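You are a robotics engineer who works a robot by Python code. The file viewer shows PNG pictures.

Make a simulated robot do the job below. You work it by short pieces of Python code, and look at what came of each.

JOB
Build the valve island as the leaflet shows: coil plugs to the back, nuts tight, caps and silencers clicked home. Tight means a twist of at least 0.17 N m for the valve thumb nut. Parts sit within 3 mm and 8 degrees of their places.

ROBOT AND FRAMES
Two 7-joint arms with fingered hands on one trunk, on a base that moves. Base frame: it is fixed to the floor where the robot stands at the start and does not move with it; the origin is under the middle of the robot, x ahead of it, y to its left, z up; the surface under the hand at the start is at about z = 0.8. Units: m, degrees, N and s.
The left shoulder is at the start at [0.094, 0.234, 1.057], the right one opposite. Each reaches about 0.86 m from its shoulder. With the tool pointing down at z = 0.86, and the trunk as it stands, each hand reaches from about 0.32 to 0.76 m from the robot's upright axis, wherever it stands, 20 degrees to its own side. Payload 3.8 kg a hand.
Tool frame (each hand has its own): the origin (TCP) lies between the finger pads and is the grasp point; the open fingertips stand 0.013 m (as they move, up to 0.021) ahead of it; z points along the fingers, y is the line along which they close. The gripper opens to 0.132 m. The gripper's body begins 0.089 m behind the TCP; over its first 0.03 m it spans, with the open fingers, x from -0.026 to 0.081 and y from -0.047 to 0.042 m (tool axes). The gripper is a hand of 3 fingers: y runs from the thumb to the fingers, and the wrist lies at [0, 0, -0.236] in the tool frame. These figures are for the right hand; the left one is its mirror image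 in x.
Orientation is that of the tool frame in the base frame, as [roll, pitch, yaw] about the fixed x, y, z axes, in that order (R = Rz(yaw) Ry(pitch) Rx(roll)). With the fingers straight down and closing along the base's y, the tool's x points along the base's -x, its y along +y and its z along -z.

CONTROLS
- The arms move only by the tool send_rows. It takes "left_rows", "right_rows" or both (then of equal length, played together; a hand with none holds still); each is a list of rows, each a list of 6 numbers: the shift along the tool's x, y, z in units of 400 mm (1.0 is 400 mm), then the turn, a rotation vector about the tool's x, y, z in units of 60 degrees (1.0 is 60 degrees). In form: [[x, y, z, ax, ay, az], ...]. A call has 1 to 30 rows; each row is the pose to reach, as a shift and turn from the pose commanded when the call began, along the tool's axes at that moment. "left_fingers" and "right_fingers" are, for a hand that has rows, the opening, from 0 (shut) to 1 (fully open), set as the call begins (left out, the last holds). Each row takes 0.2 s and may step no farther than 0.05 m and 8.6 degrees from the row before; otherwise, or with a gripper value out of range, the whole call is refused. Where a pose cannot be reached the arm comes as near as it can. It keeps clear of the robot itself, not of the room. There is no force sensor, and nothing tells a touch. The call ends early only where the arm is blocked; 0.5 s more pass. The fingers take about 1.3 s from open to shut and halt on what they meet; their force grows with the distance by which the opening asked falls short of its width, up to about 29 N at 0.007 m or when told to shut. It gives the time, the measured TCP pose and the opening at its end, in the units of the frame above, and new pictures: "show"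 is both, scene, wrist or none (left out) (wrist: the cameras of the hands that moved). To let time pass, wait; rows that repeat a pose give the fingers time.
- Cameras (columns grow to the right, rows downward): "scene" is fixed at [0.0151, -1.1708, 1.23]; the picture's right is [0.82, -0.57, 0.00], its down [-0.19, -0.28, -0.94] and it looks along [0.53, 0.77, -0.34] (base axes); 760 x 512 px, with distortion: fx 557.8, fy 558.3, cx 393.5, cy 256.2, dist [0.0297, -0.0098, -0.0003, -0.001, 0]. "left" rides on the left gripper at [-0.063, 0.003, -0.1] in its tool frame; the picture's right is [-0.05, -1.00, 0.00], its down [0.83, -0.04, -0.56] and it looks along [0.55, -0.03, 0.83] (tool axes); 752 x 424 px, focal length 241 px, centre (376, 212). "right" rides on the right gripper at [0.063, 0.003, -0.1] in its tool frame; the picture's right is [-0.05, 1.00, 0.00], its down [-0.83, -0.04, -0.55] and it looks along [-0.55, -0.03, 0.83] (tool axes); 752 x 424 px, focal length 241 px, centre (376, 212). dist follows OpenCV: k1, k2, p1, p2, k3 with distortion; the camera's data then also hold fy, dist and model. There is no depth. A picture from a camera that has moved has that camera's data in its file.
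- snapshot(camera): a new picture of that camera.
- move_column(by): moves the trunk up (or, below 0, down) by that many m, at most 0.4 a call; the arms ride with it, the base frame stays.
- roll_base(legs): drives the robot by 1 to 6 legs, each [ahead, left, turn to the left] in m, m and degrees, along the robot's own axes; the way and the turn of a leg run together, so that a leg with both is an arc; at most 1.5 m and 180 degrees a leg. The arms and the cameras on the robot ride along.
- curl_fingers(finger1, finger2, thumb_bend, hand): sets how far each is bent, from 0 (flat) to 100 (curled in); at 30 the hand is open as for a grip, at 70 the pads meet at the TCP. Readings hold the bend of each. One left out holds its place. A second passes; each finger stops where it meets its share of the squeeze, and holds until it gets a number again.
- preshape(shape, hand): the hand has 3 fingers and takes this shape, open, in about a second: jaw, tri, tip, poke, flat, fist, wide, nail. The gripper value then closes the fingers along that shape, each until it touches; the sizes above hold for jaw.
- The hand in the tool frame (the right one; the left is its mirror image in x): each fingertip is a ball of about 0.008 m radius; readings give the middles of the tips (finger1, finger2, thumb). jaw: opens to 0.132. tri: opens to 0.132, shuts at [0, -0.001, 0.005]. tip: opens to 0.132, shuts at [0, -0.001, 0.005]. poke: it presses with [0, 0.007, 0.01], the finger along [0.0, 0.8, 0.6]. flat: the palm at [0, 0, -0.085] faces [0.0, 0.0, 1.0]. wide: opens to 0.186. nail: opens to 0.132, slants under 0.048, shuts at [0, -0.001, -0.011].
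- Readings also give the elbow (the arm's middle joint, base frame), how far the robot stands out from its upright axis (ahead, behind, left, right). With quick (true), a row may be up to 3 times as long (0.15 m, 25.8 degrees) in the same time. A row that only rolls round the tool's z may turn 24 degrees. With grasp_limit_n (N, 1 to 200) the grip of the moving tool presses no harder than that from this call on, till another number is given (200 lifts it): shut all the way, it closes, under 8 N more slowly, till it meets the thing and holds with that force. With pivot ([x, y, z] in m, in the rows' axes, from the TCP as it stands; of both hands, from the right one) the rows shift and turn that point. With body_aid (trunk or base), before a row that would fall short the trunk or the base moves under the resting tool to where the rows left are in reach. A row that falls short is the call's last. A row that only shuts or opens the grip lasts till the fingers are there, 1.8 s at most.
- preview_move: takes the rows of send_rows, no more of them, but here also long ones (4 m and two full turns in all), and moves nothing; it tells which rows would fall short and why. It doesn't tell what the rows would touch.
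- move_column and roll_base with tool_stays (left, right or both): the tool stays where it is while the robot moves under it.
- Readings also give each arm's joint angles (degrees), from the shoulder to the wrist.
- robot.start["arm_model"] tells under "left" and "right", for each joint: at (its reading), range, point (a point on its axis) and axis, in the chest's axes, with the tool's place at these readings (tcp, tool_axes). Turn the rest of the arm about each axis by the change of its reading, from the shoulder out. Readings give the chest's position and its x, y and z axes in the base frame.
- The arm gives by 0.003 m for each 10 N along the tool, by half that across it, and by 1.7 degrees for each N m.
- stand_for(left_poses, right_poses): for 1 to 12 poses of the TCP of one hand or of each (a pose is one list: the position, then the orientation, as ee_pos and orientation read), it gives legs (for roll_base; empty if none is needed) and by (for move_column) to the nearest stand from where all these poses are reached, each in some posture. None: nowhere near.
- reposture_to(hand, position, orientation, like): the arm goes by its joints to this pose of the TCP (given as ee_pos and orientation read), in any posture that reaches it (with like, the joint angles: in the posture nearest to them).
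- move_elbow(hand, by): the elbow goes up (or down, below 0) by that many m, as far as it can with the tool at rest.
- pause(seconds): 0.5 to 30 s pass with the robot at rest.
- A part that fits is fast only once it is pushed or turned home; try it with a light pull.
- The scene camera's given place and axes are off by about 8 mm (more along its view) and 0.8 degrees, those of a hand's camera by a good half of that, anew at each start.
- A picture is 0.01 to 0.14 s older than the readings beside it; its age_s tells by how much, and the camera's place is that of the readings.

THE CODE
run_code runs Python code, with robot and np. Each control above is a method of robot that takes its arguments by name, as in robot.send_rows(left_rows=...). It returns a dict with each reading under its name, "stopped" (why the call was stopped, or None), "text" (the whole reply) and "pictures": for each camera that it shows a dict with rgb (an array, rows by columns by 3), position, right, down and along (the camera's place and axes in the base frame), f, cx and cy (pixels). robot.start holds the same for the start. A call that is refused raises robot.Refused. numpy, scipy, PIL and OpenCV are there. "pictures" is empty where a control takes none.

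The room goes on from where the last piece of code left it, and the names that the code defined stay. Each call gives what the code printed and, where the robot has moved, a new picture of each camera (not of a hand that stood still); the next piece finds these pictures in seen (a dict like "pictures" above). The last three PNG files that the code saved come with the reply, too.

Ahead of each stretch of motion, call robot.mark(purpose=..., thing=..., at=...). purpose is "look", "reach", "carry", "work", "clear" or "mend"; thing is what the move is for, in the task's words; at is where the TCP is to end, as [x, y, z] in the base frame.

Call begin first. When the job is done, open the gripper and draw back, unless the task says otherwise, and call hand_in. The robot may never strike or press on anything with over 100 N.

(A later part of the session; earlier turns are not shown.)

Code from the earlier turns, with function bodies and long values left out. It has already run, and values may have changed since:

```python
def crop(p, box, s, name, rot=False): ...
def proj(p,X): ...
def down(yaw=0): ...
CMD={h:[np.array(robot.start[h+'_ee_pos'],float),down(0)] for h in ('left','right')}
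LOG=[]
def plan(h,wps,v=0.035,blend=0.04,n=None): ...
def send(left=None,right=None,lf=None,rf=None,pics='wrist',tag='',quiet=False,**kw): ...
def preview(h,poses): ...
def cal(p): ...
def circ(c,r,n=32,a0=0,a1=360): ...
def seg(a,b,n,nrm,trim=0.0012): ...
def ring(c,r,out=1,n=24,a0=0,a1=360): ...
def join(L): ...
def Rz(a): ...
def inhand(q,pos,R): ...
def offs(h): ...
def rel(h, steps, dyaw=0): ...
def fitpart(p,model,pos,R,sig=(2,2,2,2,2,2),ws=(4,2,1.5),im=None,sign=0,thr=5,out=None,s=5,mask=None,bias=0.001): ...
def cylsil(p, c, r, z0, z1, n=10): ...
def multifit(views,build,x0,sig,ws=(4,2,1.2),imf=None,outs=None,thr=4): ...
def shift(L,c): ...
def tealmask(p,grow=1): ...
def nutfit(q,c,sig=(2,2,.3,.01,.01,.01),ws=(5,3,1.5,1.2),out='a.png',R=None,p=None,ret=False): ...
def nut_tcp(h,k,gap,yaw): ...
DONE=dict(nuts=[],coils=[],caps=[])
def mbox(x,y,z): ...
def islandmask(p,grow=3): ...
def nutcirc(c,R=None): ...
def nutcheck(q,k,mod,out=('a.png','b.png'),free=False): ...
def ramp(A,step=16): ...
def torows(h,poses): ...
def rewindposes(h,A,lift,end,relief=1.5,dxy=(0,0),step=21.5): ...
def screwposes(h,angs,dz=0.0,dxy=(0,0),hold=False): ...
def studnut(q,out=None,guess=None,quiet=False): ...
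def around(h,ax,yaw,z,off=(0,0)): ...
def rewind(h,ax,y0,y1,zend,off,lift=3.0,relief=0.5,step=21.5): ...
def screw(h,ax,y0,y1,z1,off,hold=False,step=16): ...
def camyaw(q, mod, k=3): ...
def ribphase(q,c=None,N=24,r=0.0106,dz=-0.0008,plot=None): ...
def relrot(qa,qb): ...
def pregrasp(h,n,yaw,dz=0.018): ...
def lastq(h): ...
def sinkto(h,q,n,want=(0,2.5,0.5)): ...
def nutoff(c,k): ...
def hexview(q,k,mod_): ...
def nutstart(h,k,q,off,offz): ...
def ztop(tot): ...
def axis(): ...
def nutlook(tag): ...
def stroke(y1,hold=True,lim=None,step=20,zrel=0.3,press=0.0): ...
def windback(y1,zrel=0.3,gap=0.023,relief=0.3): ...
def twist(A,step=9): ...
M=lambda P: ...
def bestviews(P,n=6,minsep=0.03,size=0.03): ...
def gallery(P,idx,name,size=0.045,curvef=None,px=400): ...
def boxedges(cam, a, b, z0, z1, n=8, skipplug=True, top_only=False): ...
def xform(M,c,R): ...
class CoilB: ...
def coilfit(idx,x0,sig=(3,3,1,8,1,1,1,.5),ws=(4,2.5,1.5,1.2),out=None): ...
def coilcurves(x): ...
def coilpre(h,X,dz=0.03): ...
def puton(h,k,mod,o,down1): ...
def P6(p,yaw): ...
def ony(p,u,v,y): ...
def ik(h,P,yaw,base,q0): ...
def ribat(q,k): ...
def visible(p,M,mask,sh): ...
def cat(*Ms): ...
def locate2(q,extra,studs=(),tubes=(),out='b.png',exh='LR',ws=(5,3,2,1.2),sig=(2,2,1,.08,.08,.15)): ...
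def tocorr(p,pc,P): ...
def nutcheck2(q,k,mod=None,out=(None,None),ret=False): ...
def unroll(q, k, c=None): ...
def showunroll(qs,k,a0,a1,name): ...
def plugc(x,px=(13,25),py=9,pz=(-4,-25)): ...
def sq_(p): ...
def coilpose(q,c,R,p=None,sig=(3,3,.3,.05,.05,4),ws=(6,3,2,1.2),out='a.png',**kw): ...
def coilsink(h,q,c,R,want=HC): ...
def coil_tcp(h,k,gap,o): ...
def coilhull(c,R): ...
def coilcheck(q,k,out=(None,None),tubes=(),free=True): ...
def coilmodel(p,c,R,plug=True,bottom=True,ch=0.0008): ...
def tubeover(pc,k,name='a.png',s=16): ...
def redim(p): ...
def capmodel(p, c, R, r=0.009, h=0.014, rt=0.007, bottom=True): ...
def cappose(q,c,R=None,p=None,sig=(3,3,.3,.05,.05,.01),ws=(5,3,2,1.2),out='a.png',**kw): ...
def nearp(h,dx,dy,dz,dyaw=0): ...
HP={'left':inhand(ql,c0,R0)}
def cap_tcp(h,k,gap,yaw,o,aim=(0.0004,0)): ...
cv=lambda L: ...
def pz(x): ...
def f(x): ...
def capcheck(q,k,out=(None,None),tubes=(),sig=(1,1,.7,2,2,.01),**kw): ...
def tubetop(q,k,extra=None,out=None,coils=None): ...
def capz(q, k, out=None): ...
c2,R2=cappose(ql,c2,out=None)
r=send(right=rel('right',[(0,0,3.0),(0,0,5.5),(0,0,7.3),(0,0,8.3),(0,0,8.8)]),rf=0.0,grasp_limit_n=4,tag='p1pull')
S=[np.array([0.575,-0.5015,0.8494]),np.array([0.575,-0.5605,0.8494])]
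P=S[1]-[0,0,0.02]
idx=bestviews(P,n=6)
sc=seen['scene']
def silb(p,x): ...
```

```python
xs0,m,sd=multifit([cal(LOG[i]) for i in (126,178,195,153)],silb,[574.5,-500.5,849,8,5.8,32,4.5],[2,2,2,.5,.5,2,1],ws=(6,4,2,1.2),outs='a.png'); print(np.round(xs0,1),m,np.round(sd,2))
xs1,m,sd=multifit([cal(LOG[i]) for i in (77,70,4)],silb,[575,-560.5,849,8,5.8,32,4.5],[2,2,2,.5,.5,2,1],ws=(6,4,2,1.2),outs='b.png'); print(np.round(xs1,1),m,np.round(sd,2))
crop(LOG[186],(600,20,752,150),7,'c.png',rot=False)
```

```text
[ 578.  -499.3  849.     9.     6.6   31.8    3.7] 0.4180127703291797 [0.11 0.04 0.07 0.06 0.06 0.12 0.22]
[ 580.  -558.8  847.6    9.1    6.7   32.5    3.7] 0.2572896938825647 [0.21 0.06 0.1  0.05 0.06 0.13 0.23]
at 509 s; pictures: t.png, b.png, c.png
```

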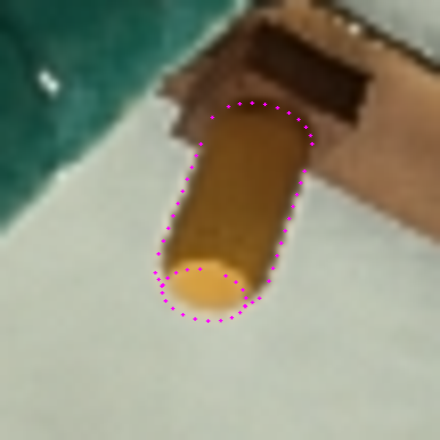

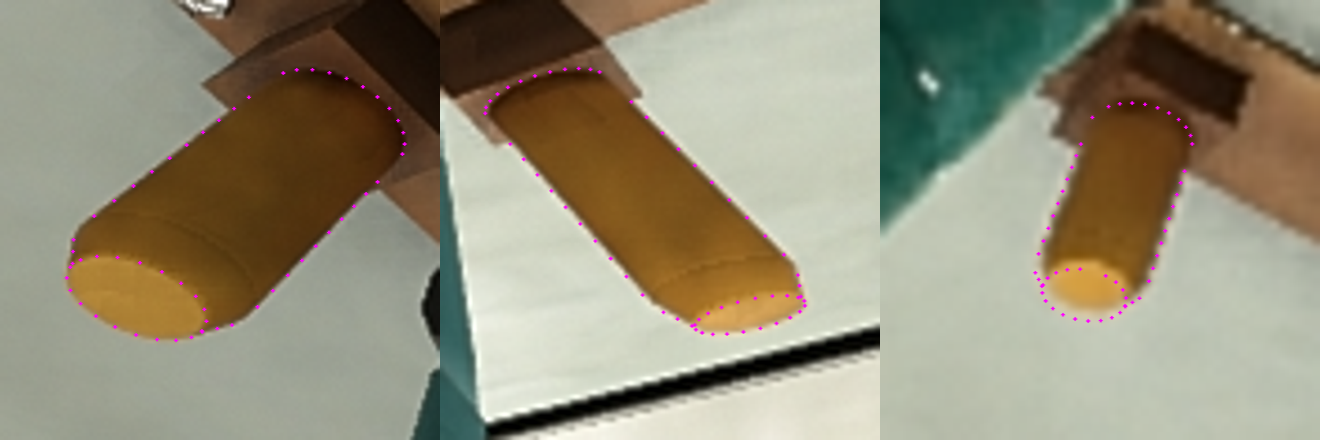

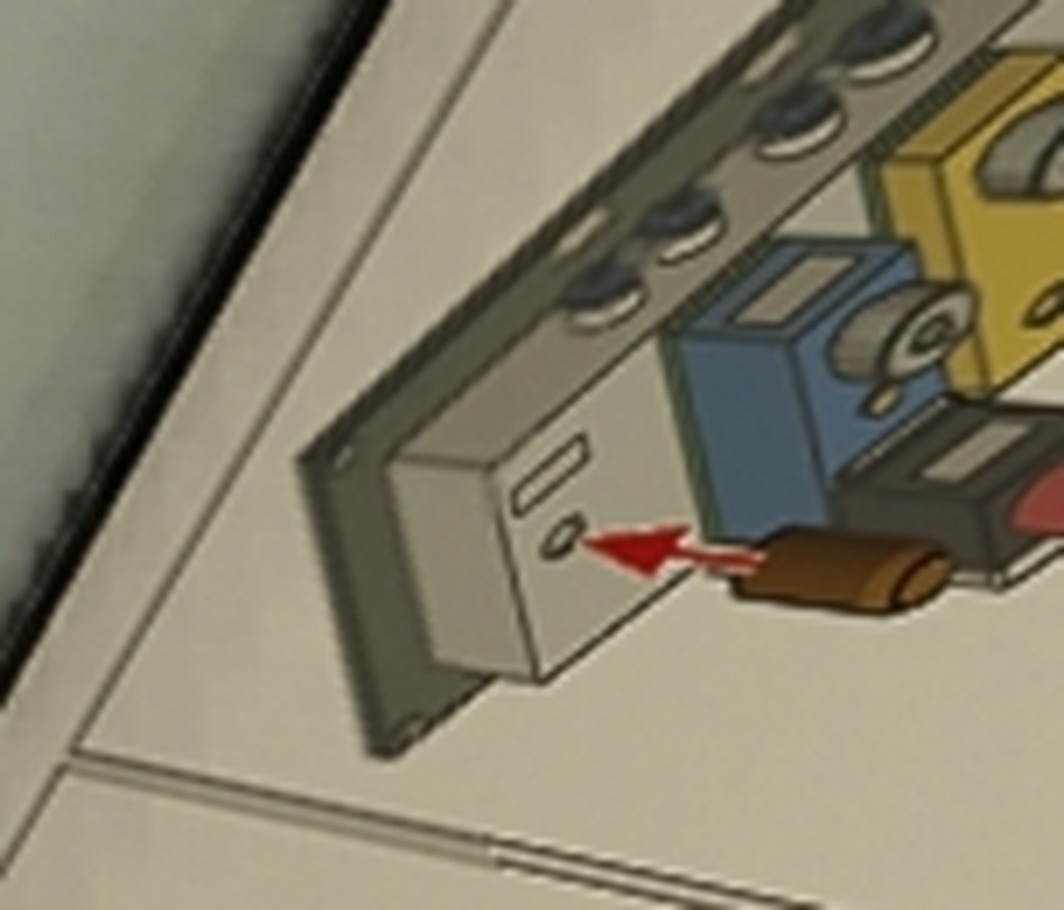

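```python
robot.mark(purpose='reach',thing='last red cap (left hand); the right hand lets go of the cap on station 4',at=[0.690,0.142,0.816])
r=send(left=rel('left',[(0.2,0,-0.8),(0.3,0,-1.2),(0.3,0,-1.2)]),right=[tuple(CMD['right'])]*3,lf=0.0,rf=0.036,grasp_limit_n=6,tag='p2grip'); print(offs('left'))
ql=lastq('left'); c2,R2=cappose(ql,c2,sig=(2,2,.3,1,1,.01),out='a.png'); print(inhand(ql,c2,R2)[0]*1000,r['left_fingertips']); capz(lastq('right'),4,'b.png')
```

```text
left pos [0.6908 0.1422 0.8158] ori [-179.9, -0.2, -89.6] err mm [1.8 0.  3. ] deg [-0.2 -0.1  0.4] gap 0.0101 J [105.8, 65.7, -73.4, 55.0, -86.0, 87.7, 13.5]
right pos [ 0.432  -0.211   0.9101] ori [-179.8, 0.1, -90.2] err mm [ 1.4 -1.9  1. ] deg [ 0.1 -0.2 -0.2] gap 0.0349 J [123.0, 37.4, -66.8, 109.2, 100.4, -96.8, -79.5]
t 511.3 stopped None chest [0.0883, -0.2446, 1.0485]
(array([2.2145, 0.5654, 2.4135]), array([-0.1762, -0.1261,  0.3604]))
cap [687.8 143.6 814.9] [-0.3 -0.6  0. ] 38 0.12 -0.09 [0.08 0.21 0.3  0.61 0.7  0.01]
[-0.6749  3.1313 -0.0952] [[-0.0121, 0.0142, 0.0051], [0.0118, 0.0134, 0.0052], [0.0004, -0.0125, 0.0052]]
man 135 0.21 [1.4 0.  0.2] [-0.13  0.   -0.01  0.14] [0.1  0.07 0.14]
cap [ 427.8 -210.6  907.7] [ 0. -0.  0.] 60 0.13 0.16 [0.05 0.03 0.16 0.05 0.05 0.01]
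cap bottom vs tube top -9.2
at 511 s; pictures: scene, right, left, a.png, b.png
```

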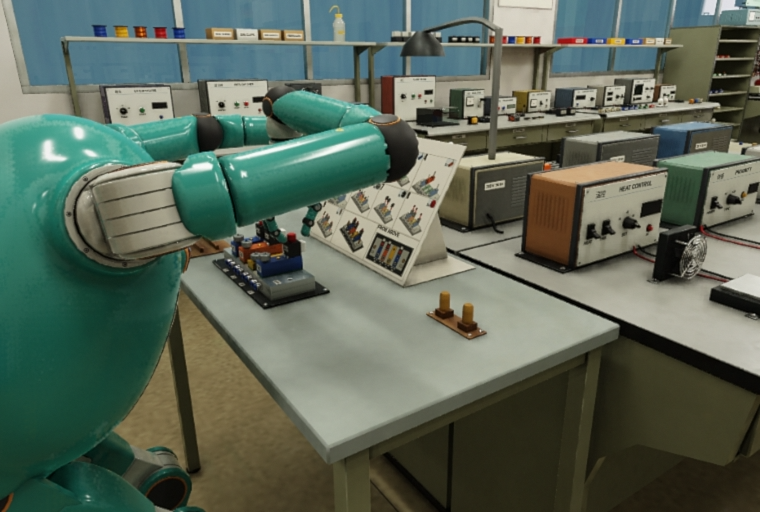

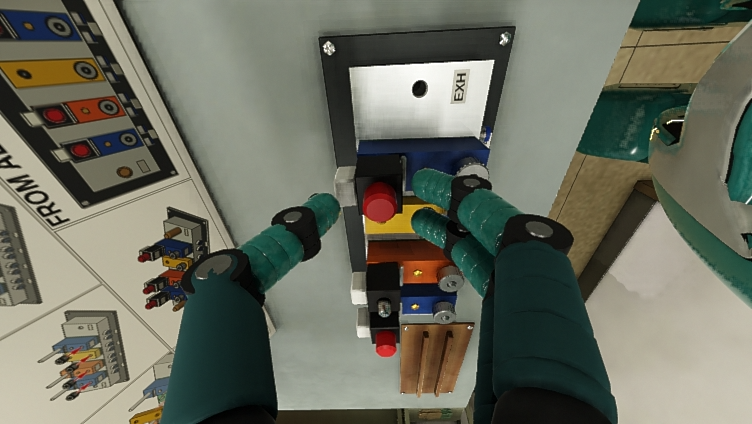

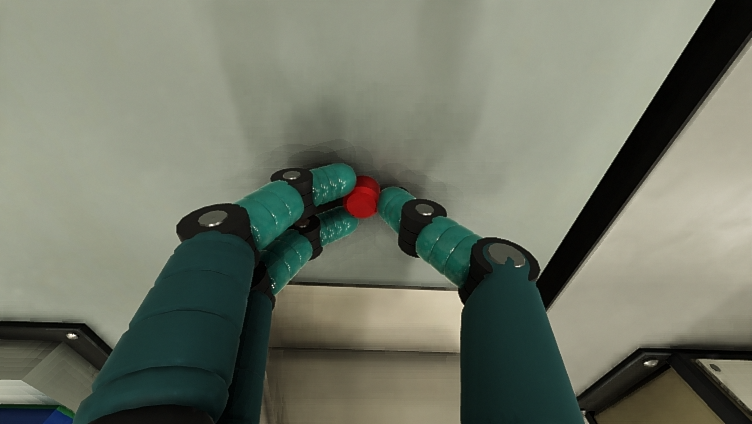

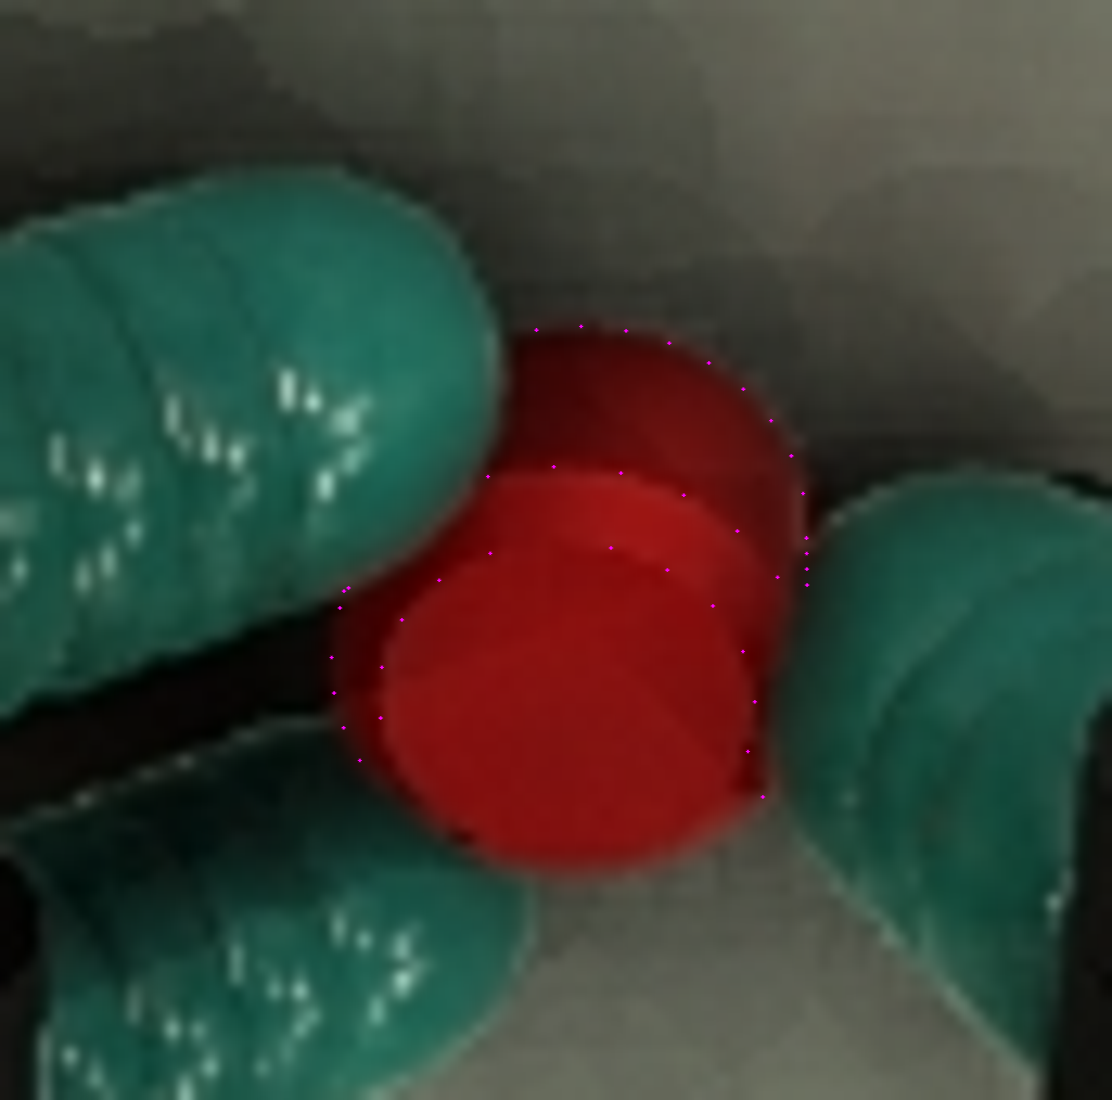

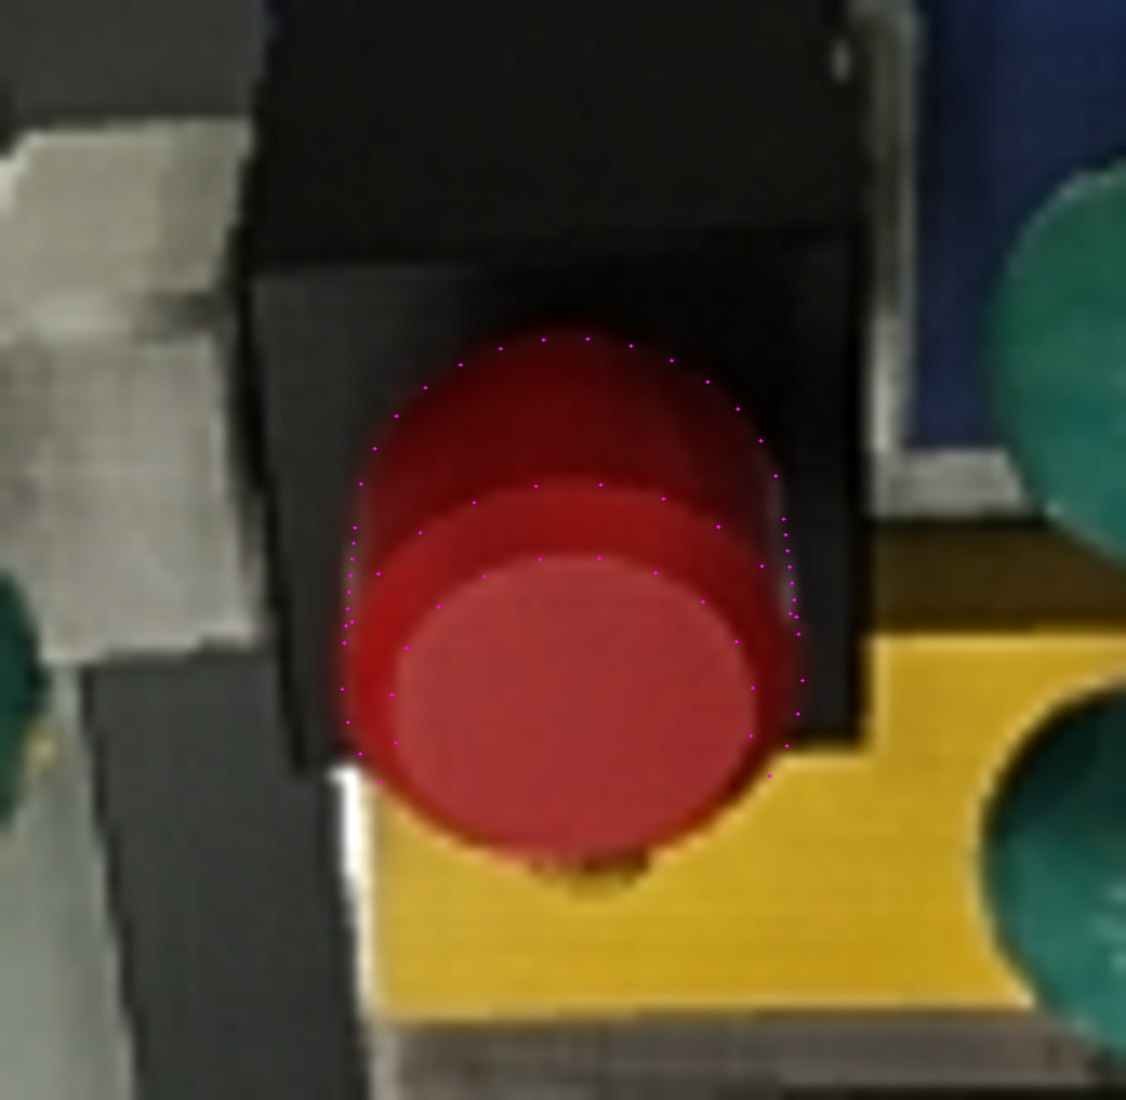

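```python
HP['left']=inhand(ql,c2,Rz(0))
SIL=[np.array([0.578,-0.4995,0.849]),np.array([0.578,-0.5595,0.849])]
def silpre(s,dz=0.028,yaw=90): R=down(yaw); return s-R.apply([0,0.002,-0.008+dz])-np.array([-0.6,-1.2,0.8])/1000,R
pr,Rr=silpre(SIL[0]); p0,R0_=CMD['right']
pl,Rl=cap_tcp('left',2,0.010,90,(1.8,0.8,3.0)); l0,RL0=CMD['left']
PL=plan('left',[(l0+[0,0,0.07],RL0),(np.array([0.60,0.16,0.915]),Rl),(np.array([0.48,0.05,0.945]),Rl),(np.array([pl[0]+0.003,pl[1]+0.012,0.942]),Rl),(pl,Rl)],v=0.036,blend=0.03)
PR=plan('right',[(p0+[0,0,0.04],R0_),(np.array([0.49,-0.37,0.94]),Rr),(np.array([pr[0]-0.003,pr[1]+0.005,0.915]),Rr),(pr,Rr)],v=0.035,blend=0.03)
print(len(PL),len(PR)); preview('right',PR)
robot.mark(purpose='carry',thing='red cap on the tube of station 2 (left hand); the right hand reaches for a silencer',at=[float(pl[0]),float(pl[1]),0.908])
r=send(left=PL,right=PR,tag='p2pre2'); print(offs('left'),offs('right'),r['left_fingertips'])
o,g,pc=capcheck(lastq('left'),2,out=('a.png','b.png'),tubes=())
```

```text
19 16
every row is in reach
right fingertips at the last pose, as now bent (base frame): [[0.554, -0.511, 0.863], [0.554, -0.487, 0.863], [0.607, -0.499, 0.865]]
left pos [ 0.4318 -0.115   0.927 ] ori [-179.9, -0.2, -89.6] err mm [1.8 1.1 3.2] deg [-0.2 -0.1  0.4] gap 0.0098 J [122.8, 69.5, -67.6, 126.5, -70.7, 93.6, 86.6]
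right pos [ 0.5797 -0.5009  0.8688] ori [-179.8, 0.1, -90.2] err mm [-0.9 -2.6  0.6] deg [ 0.1 -0.2 -0.2] gap 0.0349 J [105.2, 74.8, -63.6, 99.0, 95.4, -94.7, -130.3]
t 515.6 stopped None chest [0.0884, -0.2452, 1.0461]
(array([1.812 , 0.9438, 3.8489]), array([-0.1925, -0.1463,  0.4091])) (array([-0.5291, -2.626 ,  0.6792]), array([ 0.0747, -0.2018, -0.2161])) [[-0.0118, 0.0128, 0.005], [0.0114, 0.0122, 0.0054], [-0.0003, -0.0127, 0.0035]]
man 94 0.15 [1.  1.  0.1] [ 0.07 -0.02  0.11  0.05] [0.15 0.11 0.23]
cap [ 428.4 -115.5  927.4] [ 0.5  0.2 -0.1] 33 0.15 -0.14 [0.09 0.4  0.65 0.76 0.8  0.01]
grip [-0.65 -0.69 10.58 -0.03  0.05] 
fit  [ 0.09 -0.72 10.45  0.19 -0.51]
at 516 s; pictures: scene, right, left, b.png, a.png
```

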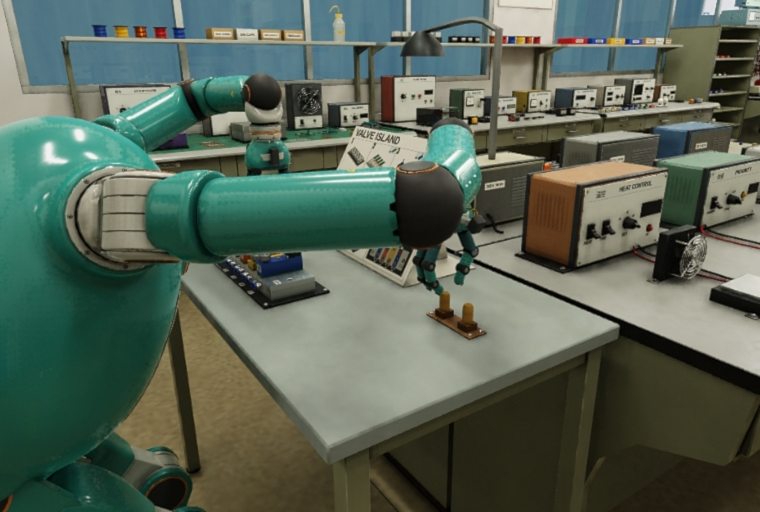

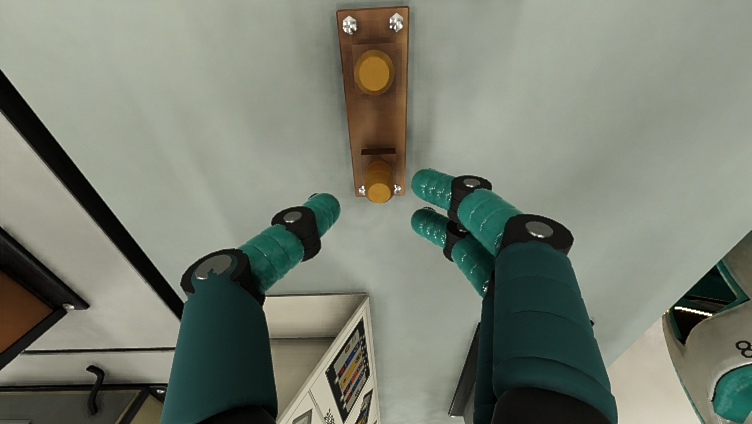

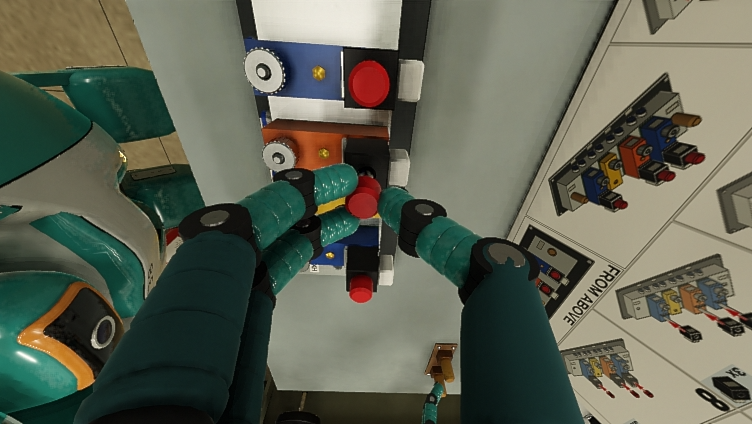

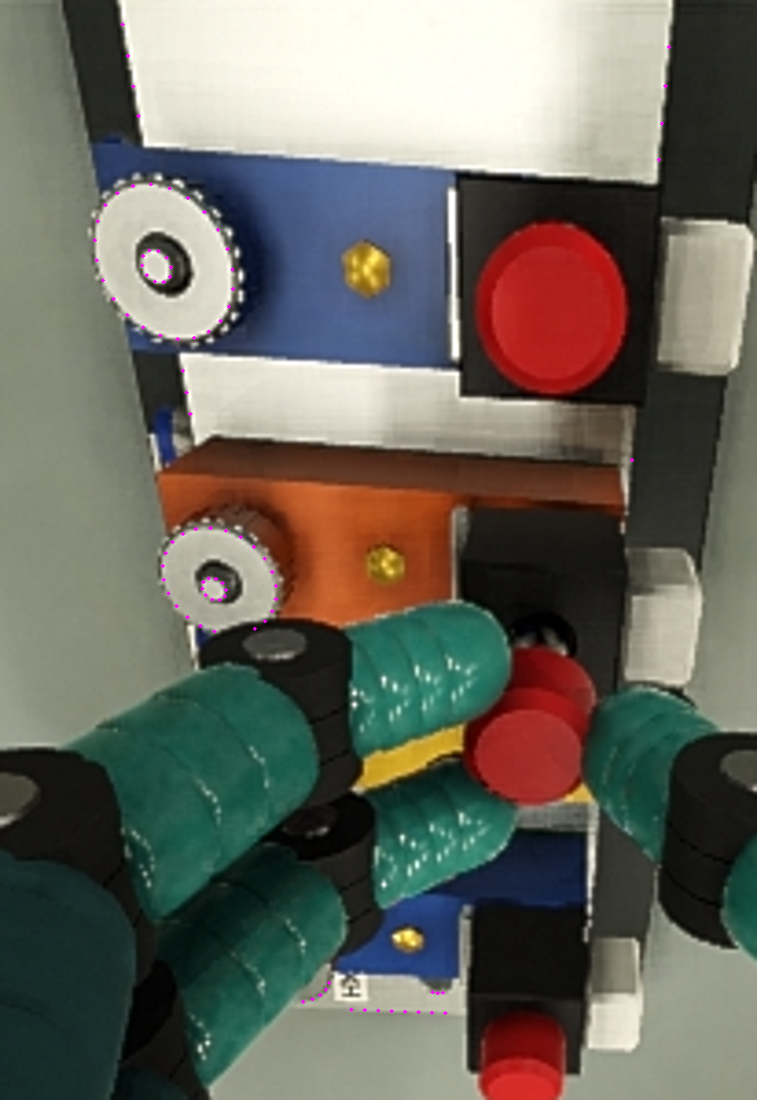

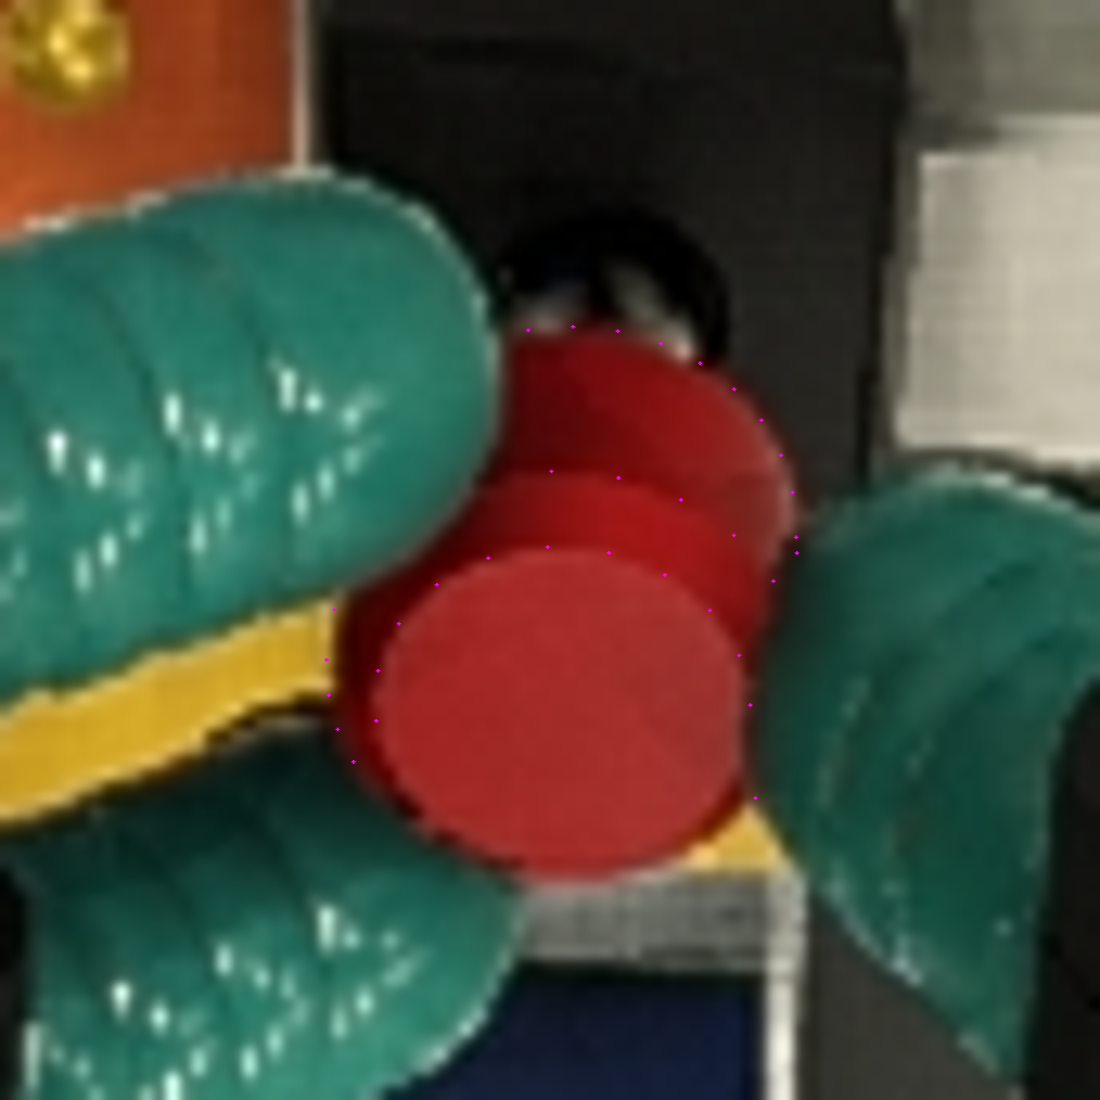

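```python
SH=0.032
def silmodel(p,c,R,r=0.009,rt=0.0065,ht=0.004,bottom=True):
    cam=R.inv().apply(p['position']-c); L,a,b=cylsil({'position':cam},(0,0,0),r,-SH+0.001,-ht-0.001,12)
    if bottom: L+=ring((0,0,-SH),r,1,14,a-b+8,a+b-8)
    L+=ring((0,0,0),rt,1,20)+ring((0,0,-ht),r,1,4,a+90,a+120)+ring((0,0,-ht),r,1,4,a-120,a-90)
    return join(L)
def silpose(q,c,R=None,p=None,sig=(3,3,1,.05,.05,.01),ws=(5,3,2,1.2),out='a.png',**kw):
    p=p or cal(q); R=R or Rz(0)
    c,R,info=fitpart(p,silmodel(p,c,R,**kw),c,R,sig=sig,ws=ws,thr=2.0,out=out,s=13,mask=tealmask(p,2),bias=0.25)
    print('sil',np.round(c*1000,1),np.round(np.degrees(R.apply([0,0,1])[:2]),2),info['n'],info['med'],info['dx'][6],info['sd'][:6]); return c,R
qr=lastq('right'); s0,RS=silpose(qr,SIL[0]); print(inhand(qr,s0,RS)[0]*1000)
p=cal(qr); c,R,info=fitpart(p,join(ring((0,0,0),.0065,1,24)+ring((0,0,-.004),.009,1,24)),SIL[1],Rz(0),sig=(3,3,3,.01,.01,.01),ws=(4,3,2,1.2),thr=2,out='b.png',s=12,bias=0.25); print(c,info)
```

```text
sil [ 578.1 -499.8  848.1] [-0.01 -0.01] 66 0.17 -0.03 [0.06 0.64 1.2  0.05 0.05 0.01]
[-1.0453  2.1206 20.6455]
[ 0.5775 -0.5598  0.8486] {'n': 48, 'of': 48, 'med': 0.19, 'dx': array([-0.45, -0.32, -0.41,  0.  ,  0.  , -0.  ,  0.04]), 'sd': array([0.06, 0.1 , 1.47, 0.01, 0.01, 0.01, 0.22])}
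at 516 s; pictures: a.png, b.png
```

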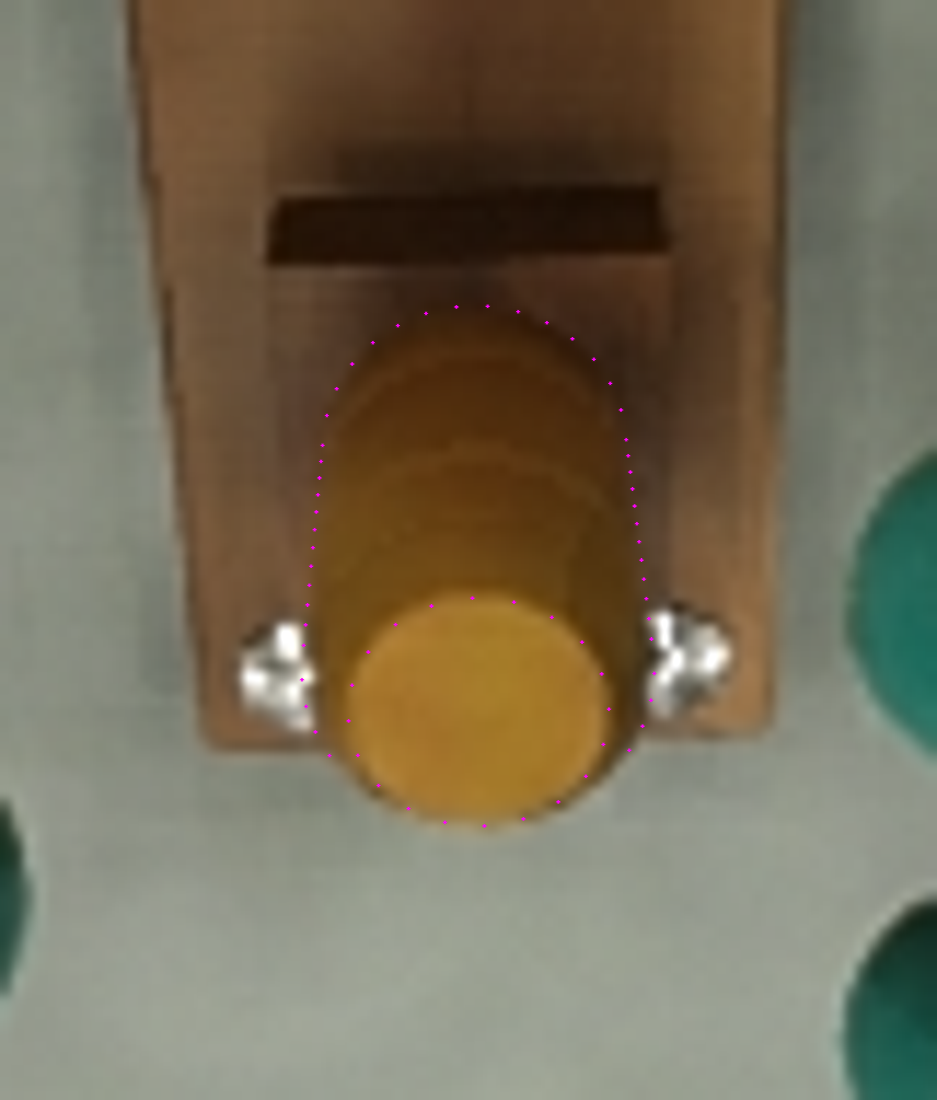

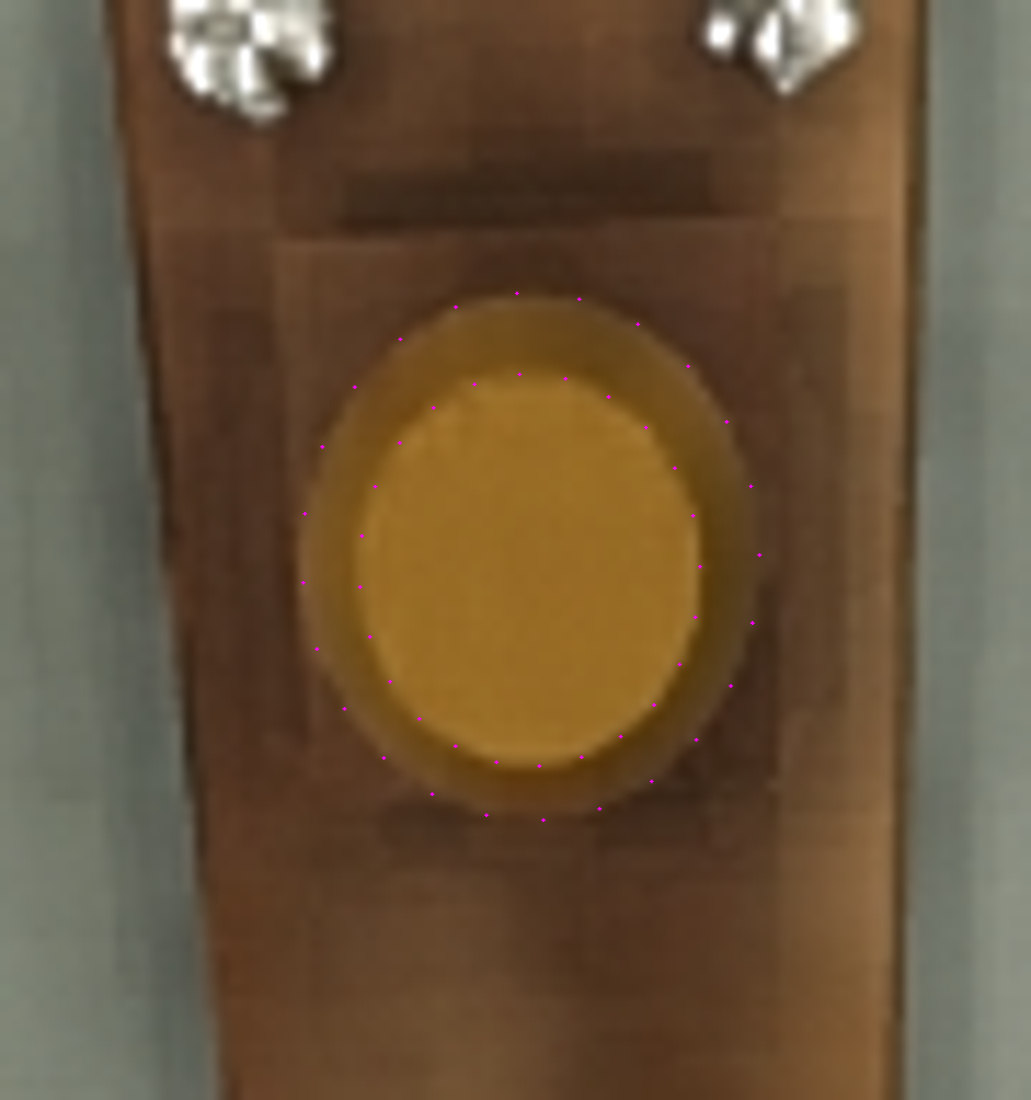

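```python
SIL[0]=s0; SIL[1]=np.array([0.5775,-0.5598,0.848])
r=send(left=nearp('left',0.2,0.4,8.6),right=sinkto('right',qr,s0,(0,2.0,-9)),tag='p2near'); print(offs('left'),offs('right'))
o,g,pc=capcheck(lastq('left'),2,out=(None,None),tubes=())
qr=lastq('right'); s0,RS=silpose(qr,s0,sig=(3,3,.5,.05,.05,.01)); print(inhand(qr,s0,RS)[0]*1000)
```

```text
left pos [ 0.4325 -0.1153  0.9202] ori [-179.9, -0.2, -89.6] err mm [2.3 0.4 5. ] deg [-0.2 -0.1  0.4] gap 0.0098 J [121.8, 69.3, -68.1, 127.0, -71.9, 92.9, 86.7]
right pos [ 0.5792 -0.4996  0.8398] ori [-179.9, 0.1, -90.2] err mm [-1.3 -2.3  1.2] deg [ 0.1 -0.1 -0.2] gap 0.0349 J [102.1, 74.2, -64.3, 100.0, 93.2, -91.7, -129.7]
t 516.7 stopped None chest [0.0885, -0.2453, 1.0461]
(array([2.04  , 0.2475, 4.5332]), array([-0.1618, -0.1061,  0.3451])) (array([-1.3453, -2.1542,  1.0219]), array([ 0.087 , -0.1209, -0.2258]))
man 92 0.15 [0.4 0.7 0.6] [0.03 0.   0.06 0.04] [0.14 0.09 0.2 ]
cap [ 429.1 -115.7  918.7] [ 0.7  0.2 -0.1] 33 0.13 -0.11 [0.09 0.39 0.64 0.72 0.78 0.01]
grip [ 0.05 -0.91  1.94  0.02 -0.02] 
fit  [ 0.78 -0.91  1.84  0.22 -0.71]
sil [ 578.3 -499.1  848.1] [-0. -0.] 66 0.19 0.09 [0.05 0.31 0.44 0.05 0.05 0.01]
[-0.2712  0.7429 -8.2674]
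at 517 s; pictures: scene, right, left, a.png
```

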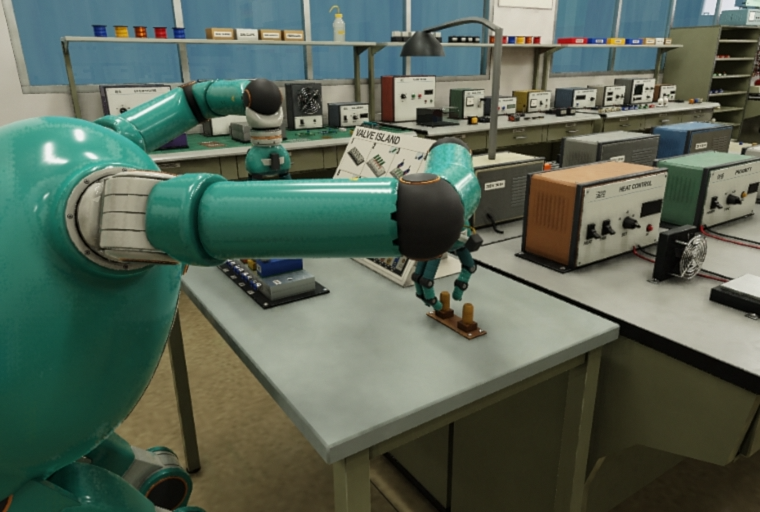

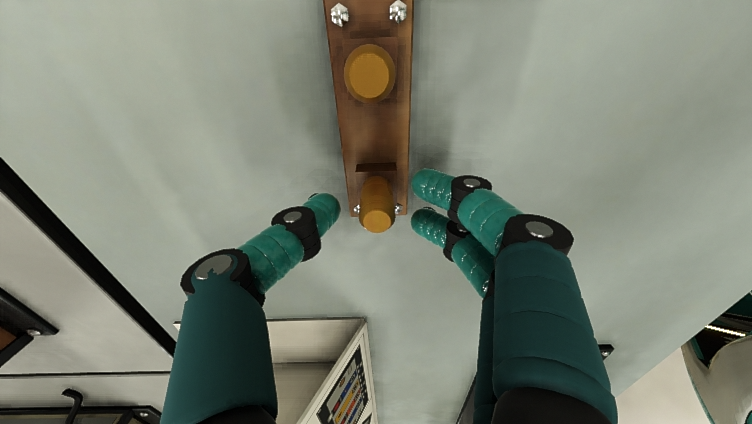

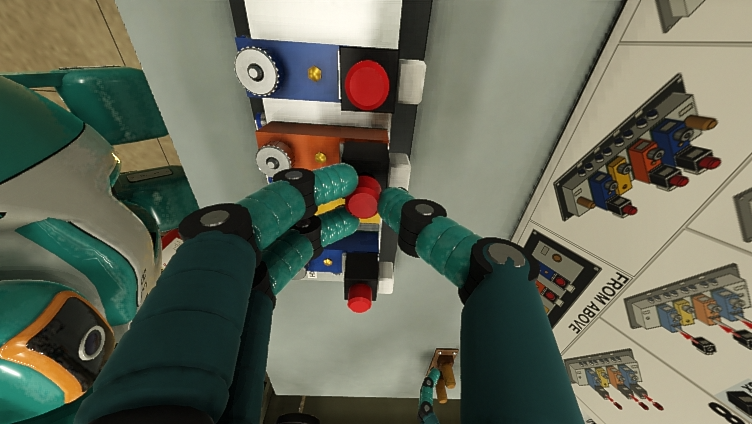

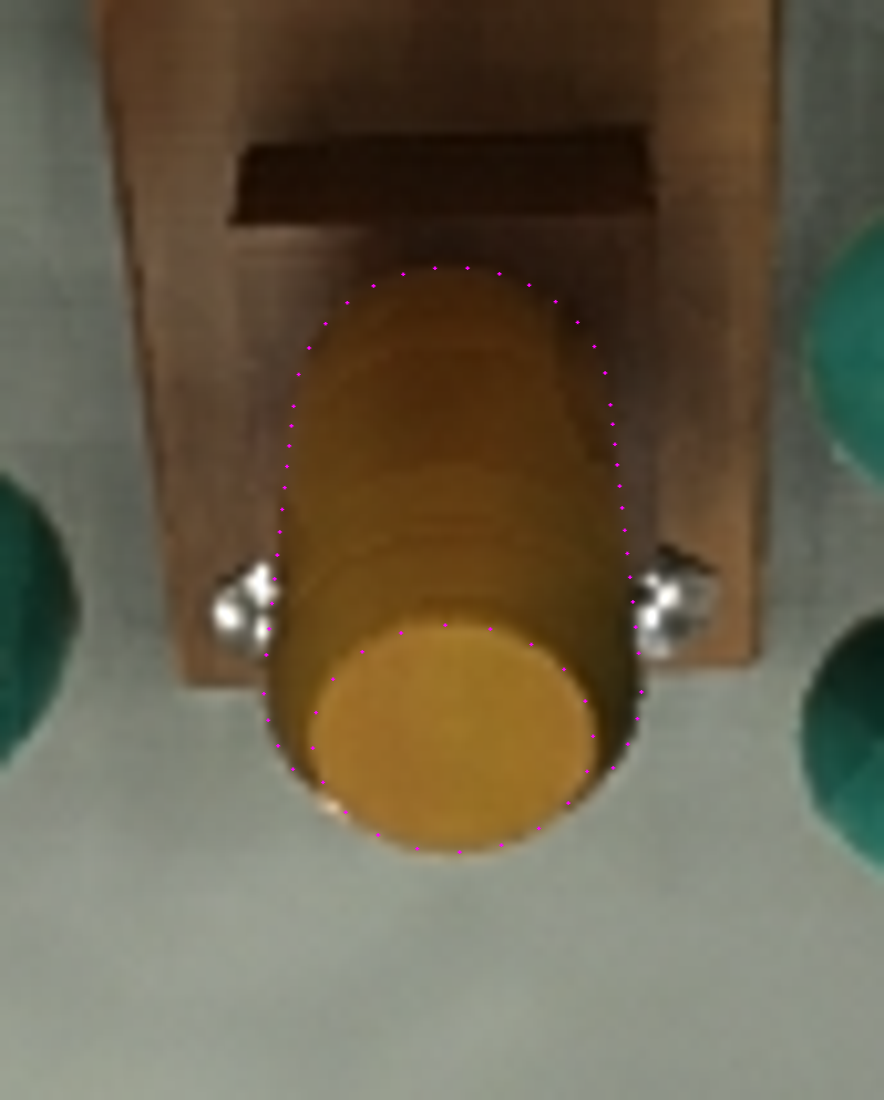

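```python
r=send(left=rel('left',[(-0.25,0.6,-0.3),(-0.25,0.6,-1.6),(-0.25,0.6,-3.5),(-0.25,0.6,-5.5)]),tag='p2in'); print(offs('left'),r['left_fingertips'])
o,g,pc=capcheck(lastq('left'),2,out=('a.png',None),tubes=())
```

```text
left pos [ 0.4328 -0.1135  0.9123] ori [-179.9, -0.2, -89.7] err mm [2.8 1.6 2.6] deg [-0.2 -0.1  0.3] gap 0.0098 J [121.0, 69.4, -68.4, 127.4, -72.8, 92.3, 86.7]
t 518.0 stopped None chest [0.0883, -0.2453, 1.0461]
(array([2.5206, 0.8791, 2.9439]), array([-0.2125, -0.1135,  0.3103])) [[-0.0118, 0.0128, 0.005], [0.0114, 0.0122, 0.0054], [-0.0003, -0.0127, 0.0035]]
man 94 0.12 [0.8 1.5 0.2] [ 0.03 -0.    0.07  0.03] [0.12 0.09 0.18]
cap [ 429.1 -115.   912.3] [ 0.7  0.5 -0.1] 32 0.08 -0.06 [0.1  0.38 0.61 0.71 0.8  0.01]
grip [ 0.07 -0.24 -4.55  0.05  0.03] 
fit  [ 0.7  -0.28 -4.58  0.51 -0.66]
at 518 s; pictures: scene, left, a.png
```

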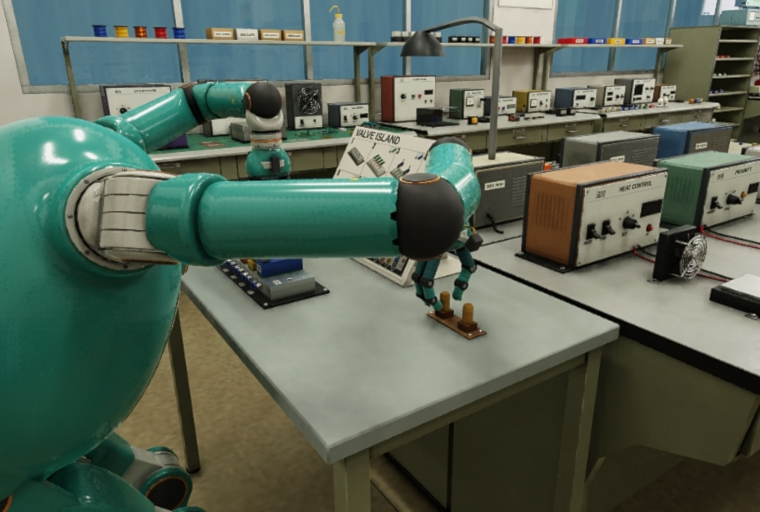

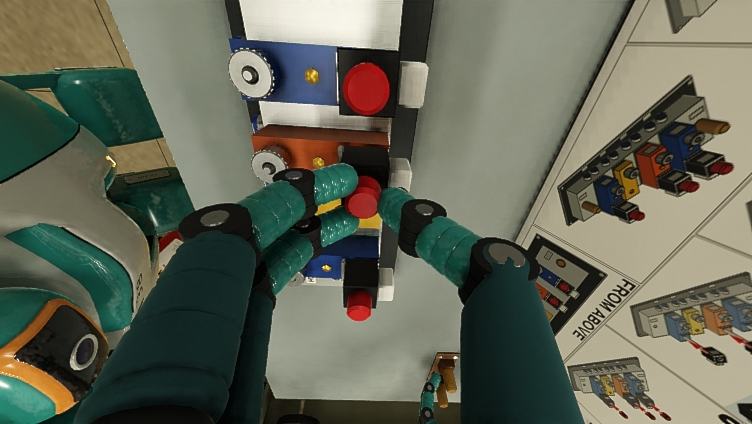

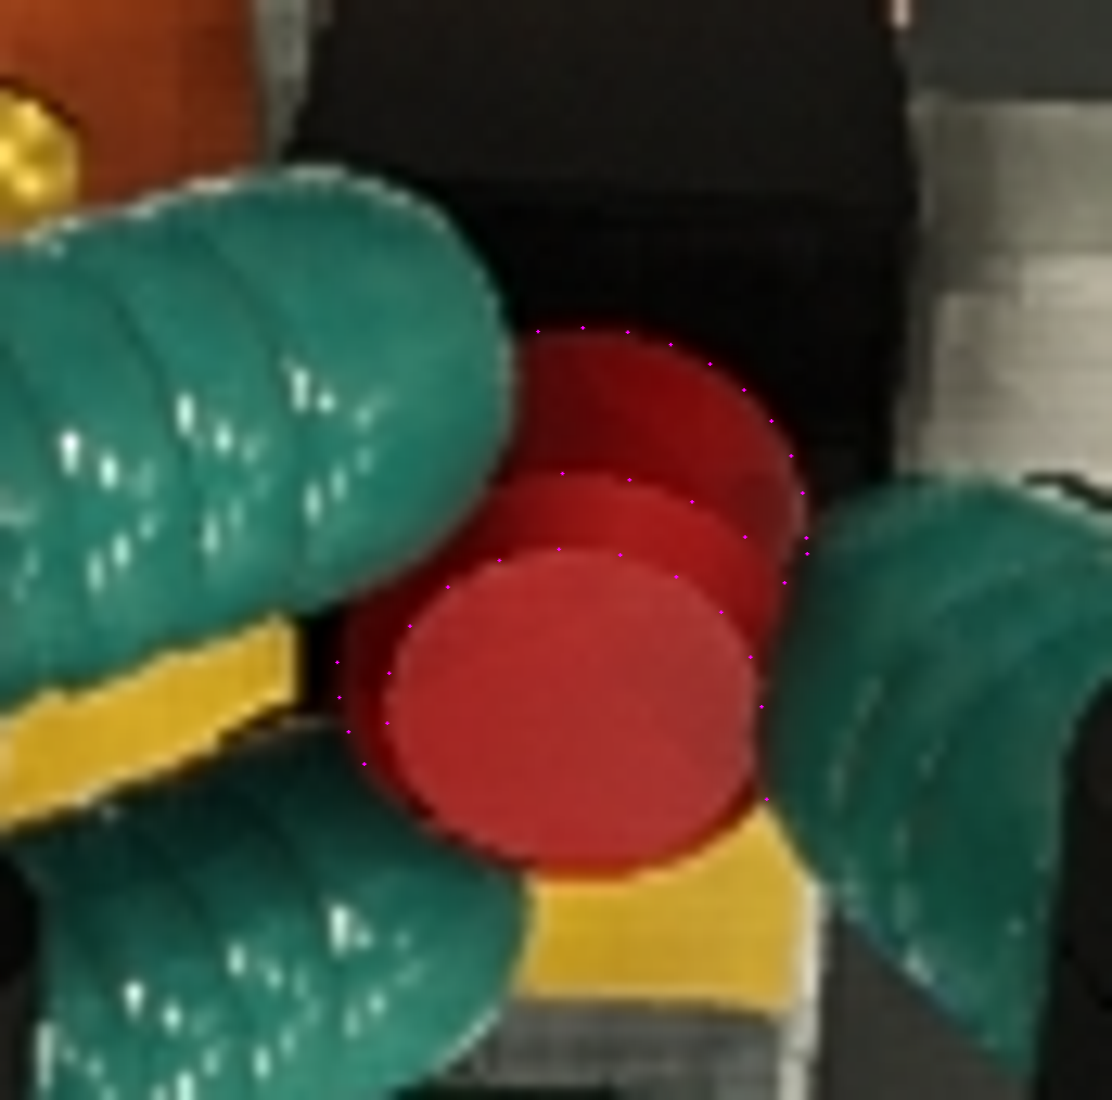

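```python
robot.mark(purpose='work',thing='press the red cap home on station 2',at=[0.432,-0.114,0.907])
r=send(left=rel('left',[(-0.2,0.15,-z) for z in (1.5,3.5,5.5,7.5,9.5,11.2,11.2)]),lf=0.0,grasp_limit_n=12,tag='p2press'); print(offs('left'),r['left_fingertips'])
o,g,pc=capcheck(lastq('left'),2,out=(None,None),tubes=(),sig=(1,1,1.5,2,2,.01)); capz(lastq('left'),2,'a.png')
```

```text
left pos [ 0.4317 -0.1156  0.9066] ori [-179.8, -0.1, -89.5] err mm [ 1.9 -0.7  8.1] deg [-0.1 -0.2  0.5] gap 0.0098 J [120.1, 69.3, -68.7, 127.9, -73.9, 91.8, 87.0]
t 519.5 stopped None chest [0.0871, -0.2454, 1.0463]
(array([ 1.5623, -0.1777,  7.8681]), array([-0.1317, -0.21  ,  0.4416])) [[-0.0124, 0.0126, 0.0041], [0.0117, 0.0102, 0.0035], [0.0003, -0.0119, 0.0029]]
man 95 0.15 [0.3 0.8 1. ] [ 0.05 -0.01  0.08  0.02] [0.12 0.09 0.17]
cap [ 428.6 -115.4  906.8] [ 1.2  0.3 -0.1] 29 0.11 0.02 [0.1  0.71 1.2  0.89 0.82 0.01]
grip [ -0.55  -0.34 -11.23  -0.06   0.03] 
fit  [  0.25  -0.5  -10.06   0.33  -1.16]
man 95 0.15 [0.3 0.8 1. ] [ 0.05 -0.01  0.08  0.02] [0.12 0.09 0.17]
cap [ 428.7 -114.6  908.3] [ 0. -0. -0.] 27 0.15 -0.04 [0.09 0.03 0.23 0.05 0.05 0.01]
cap bottom vs tube top -8.63
at 520 s; pictures: scene, left, a.png
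```

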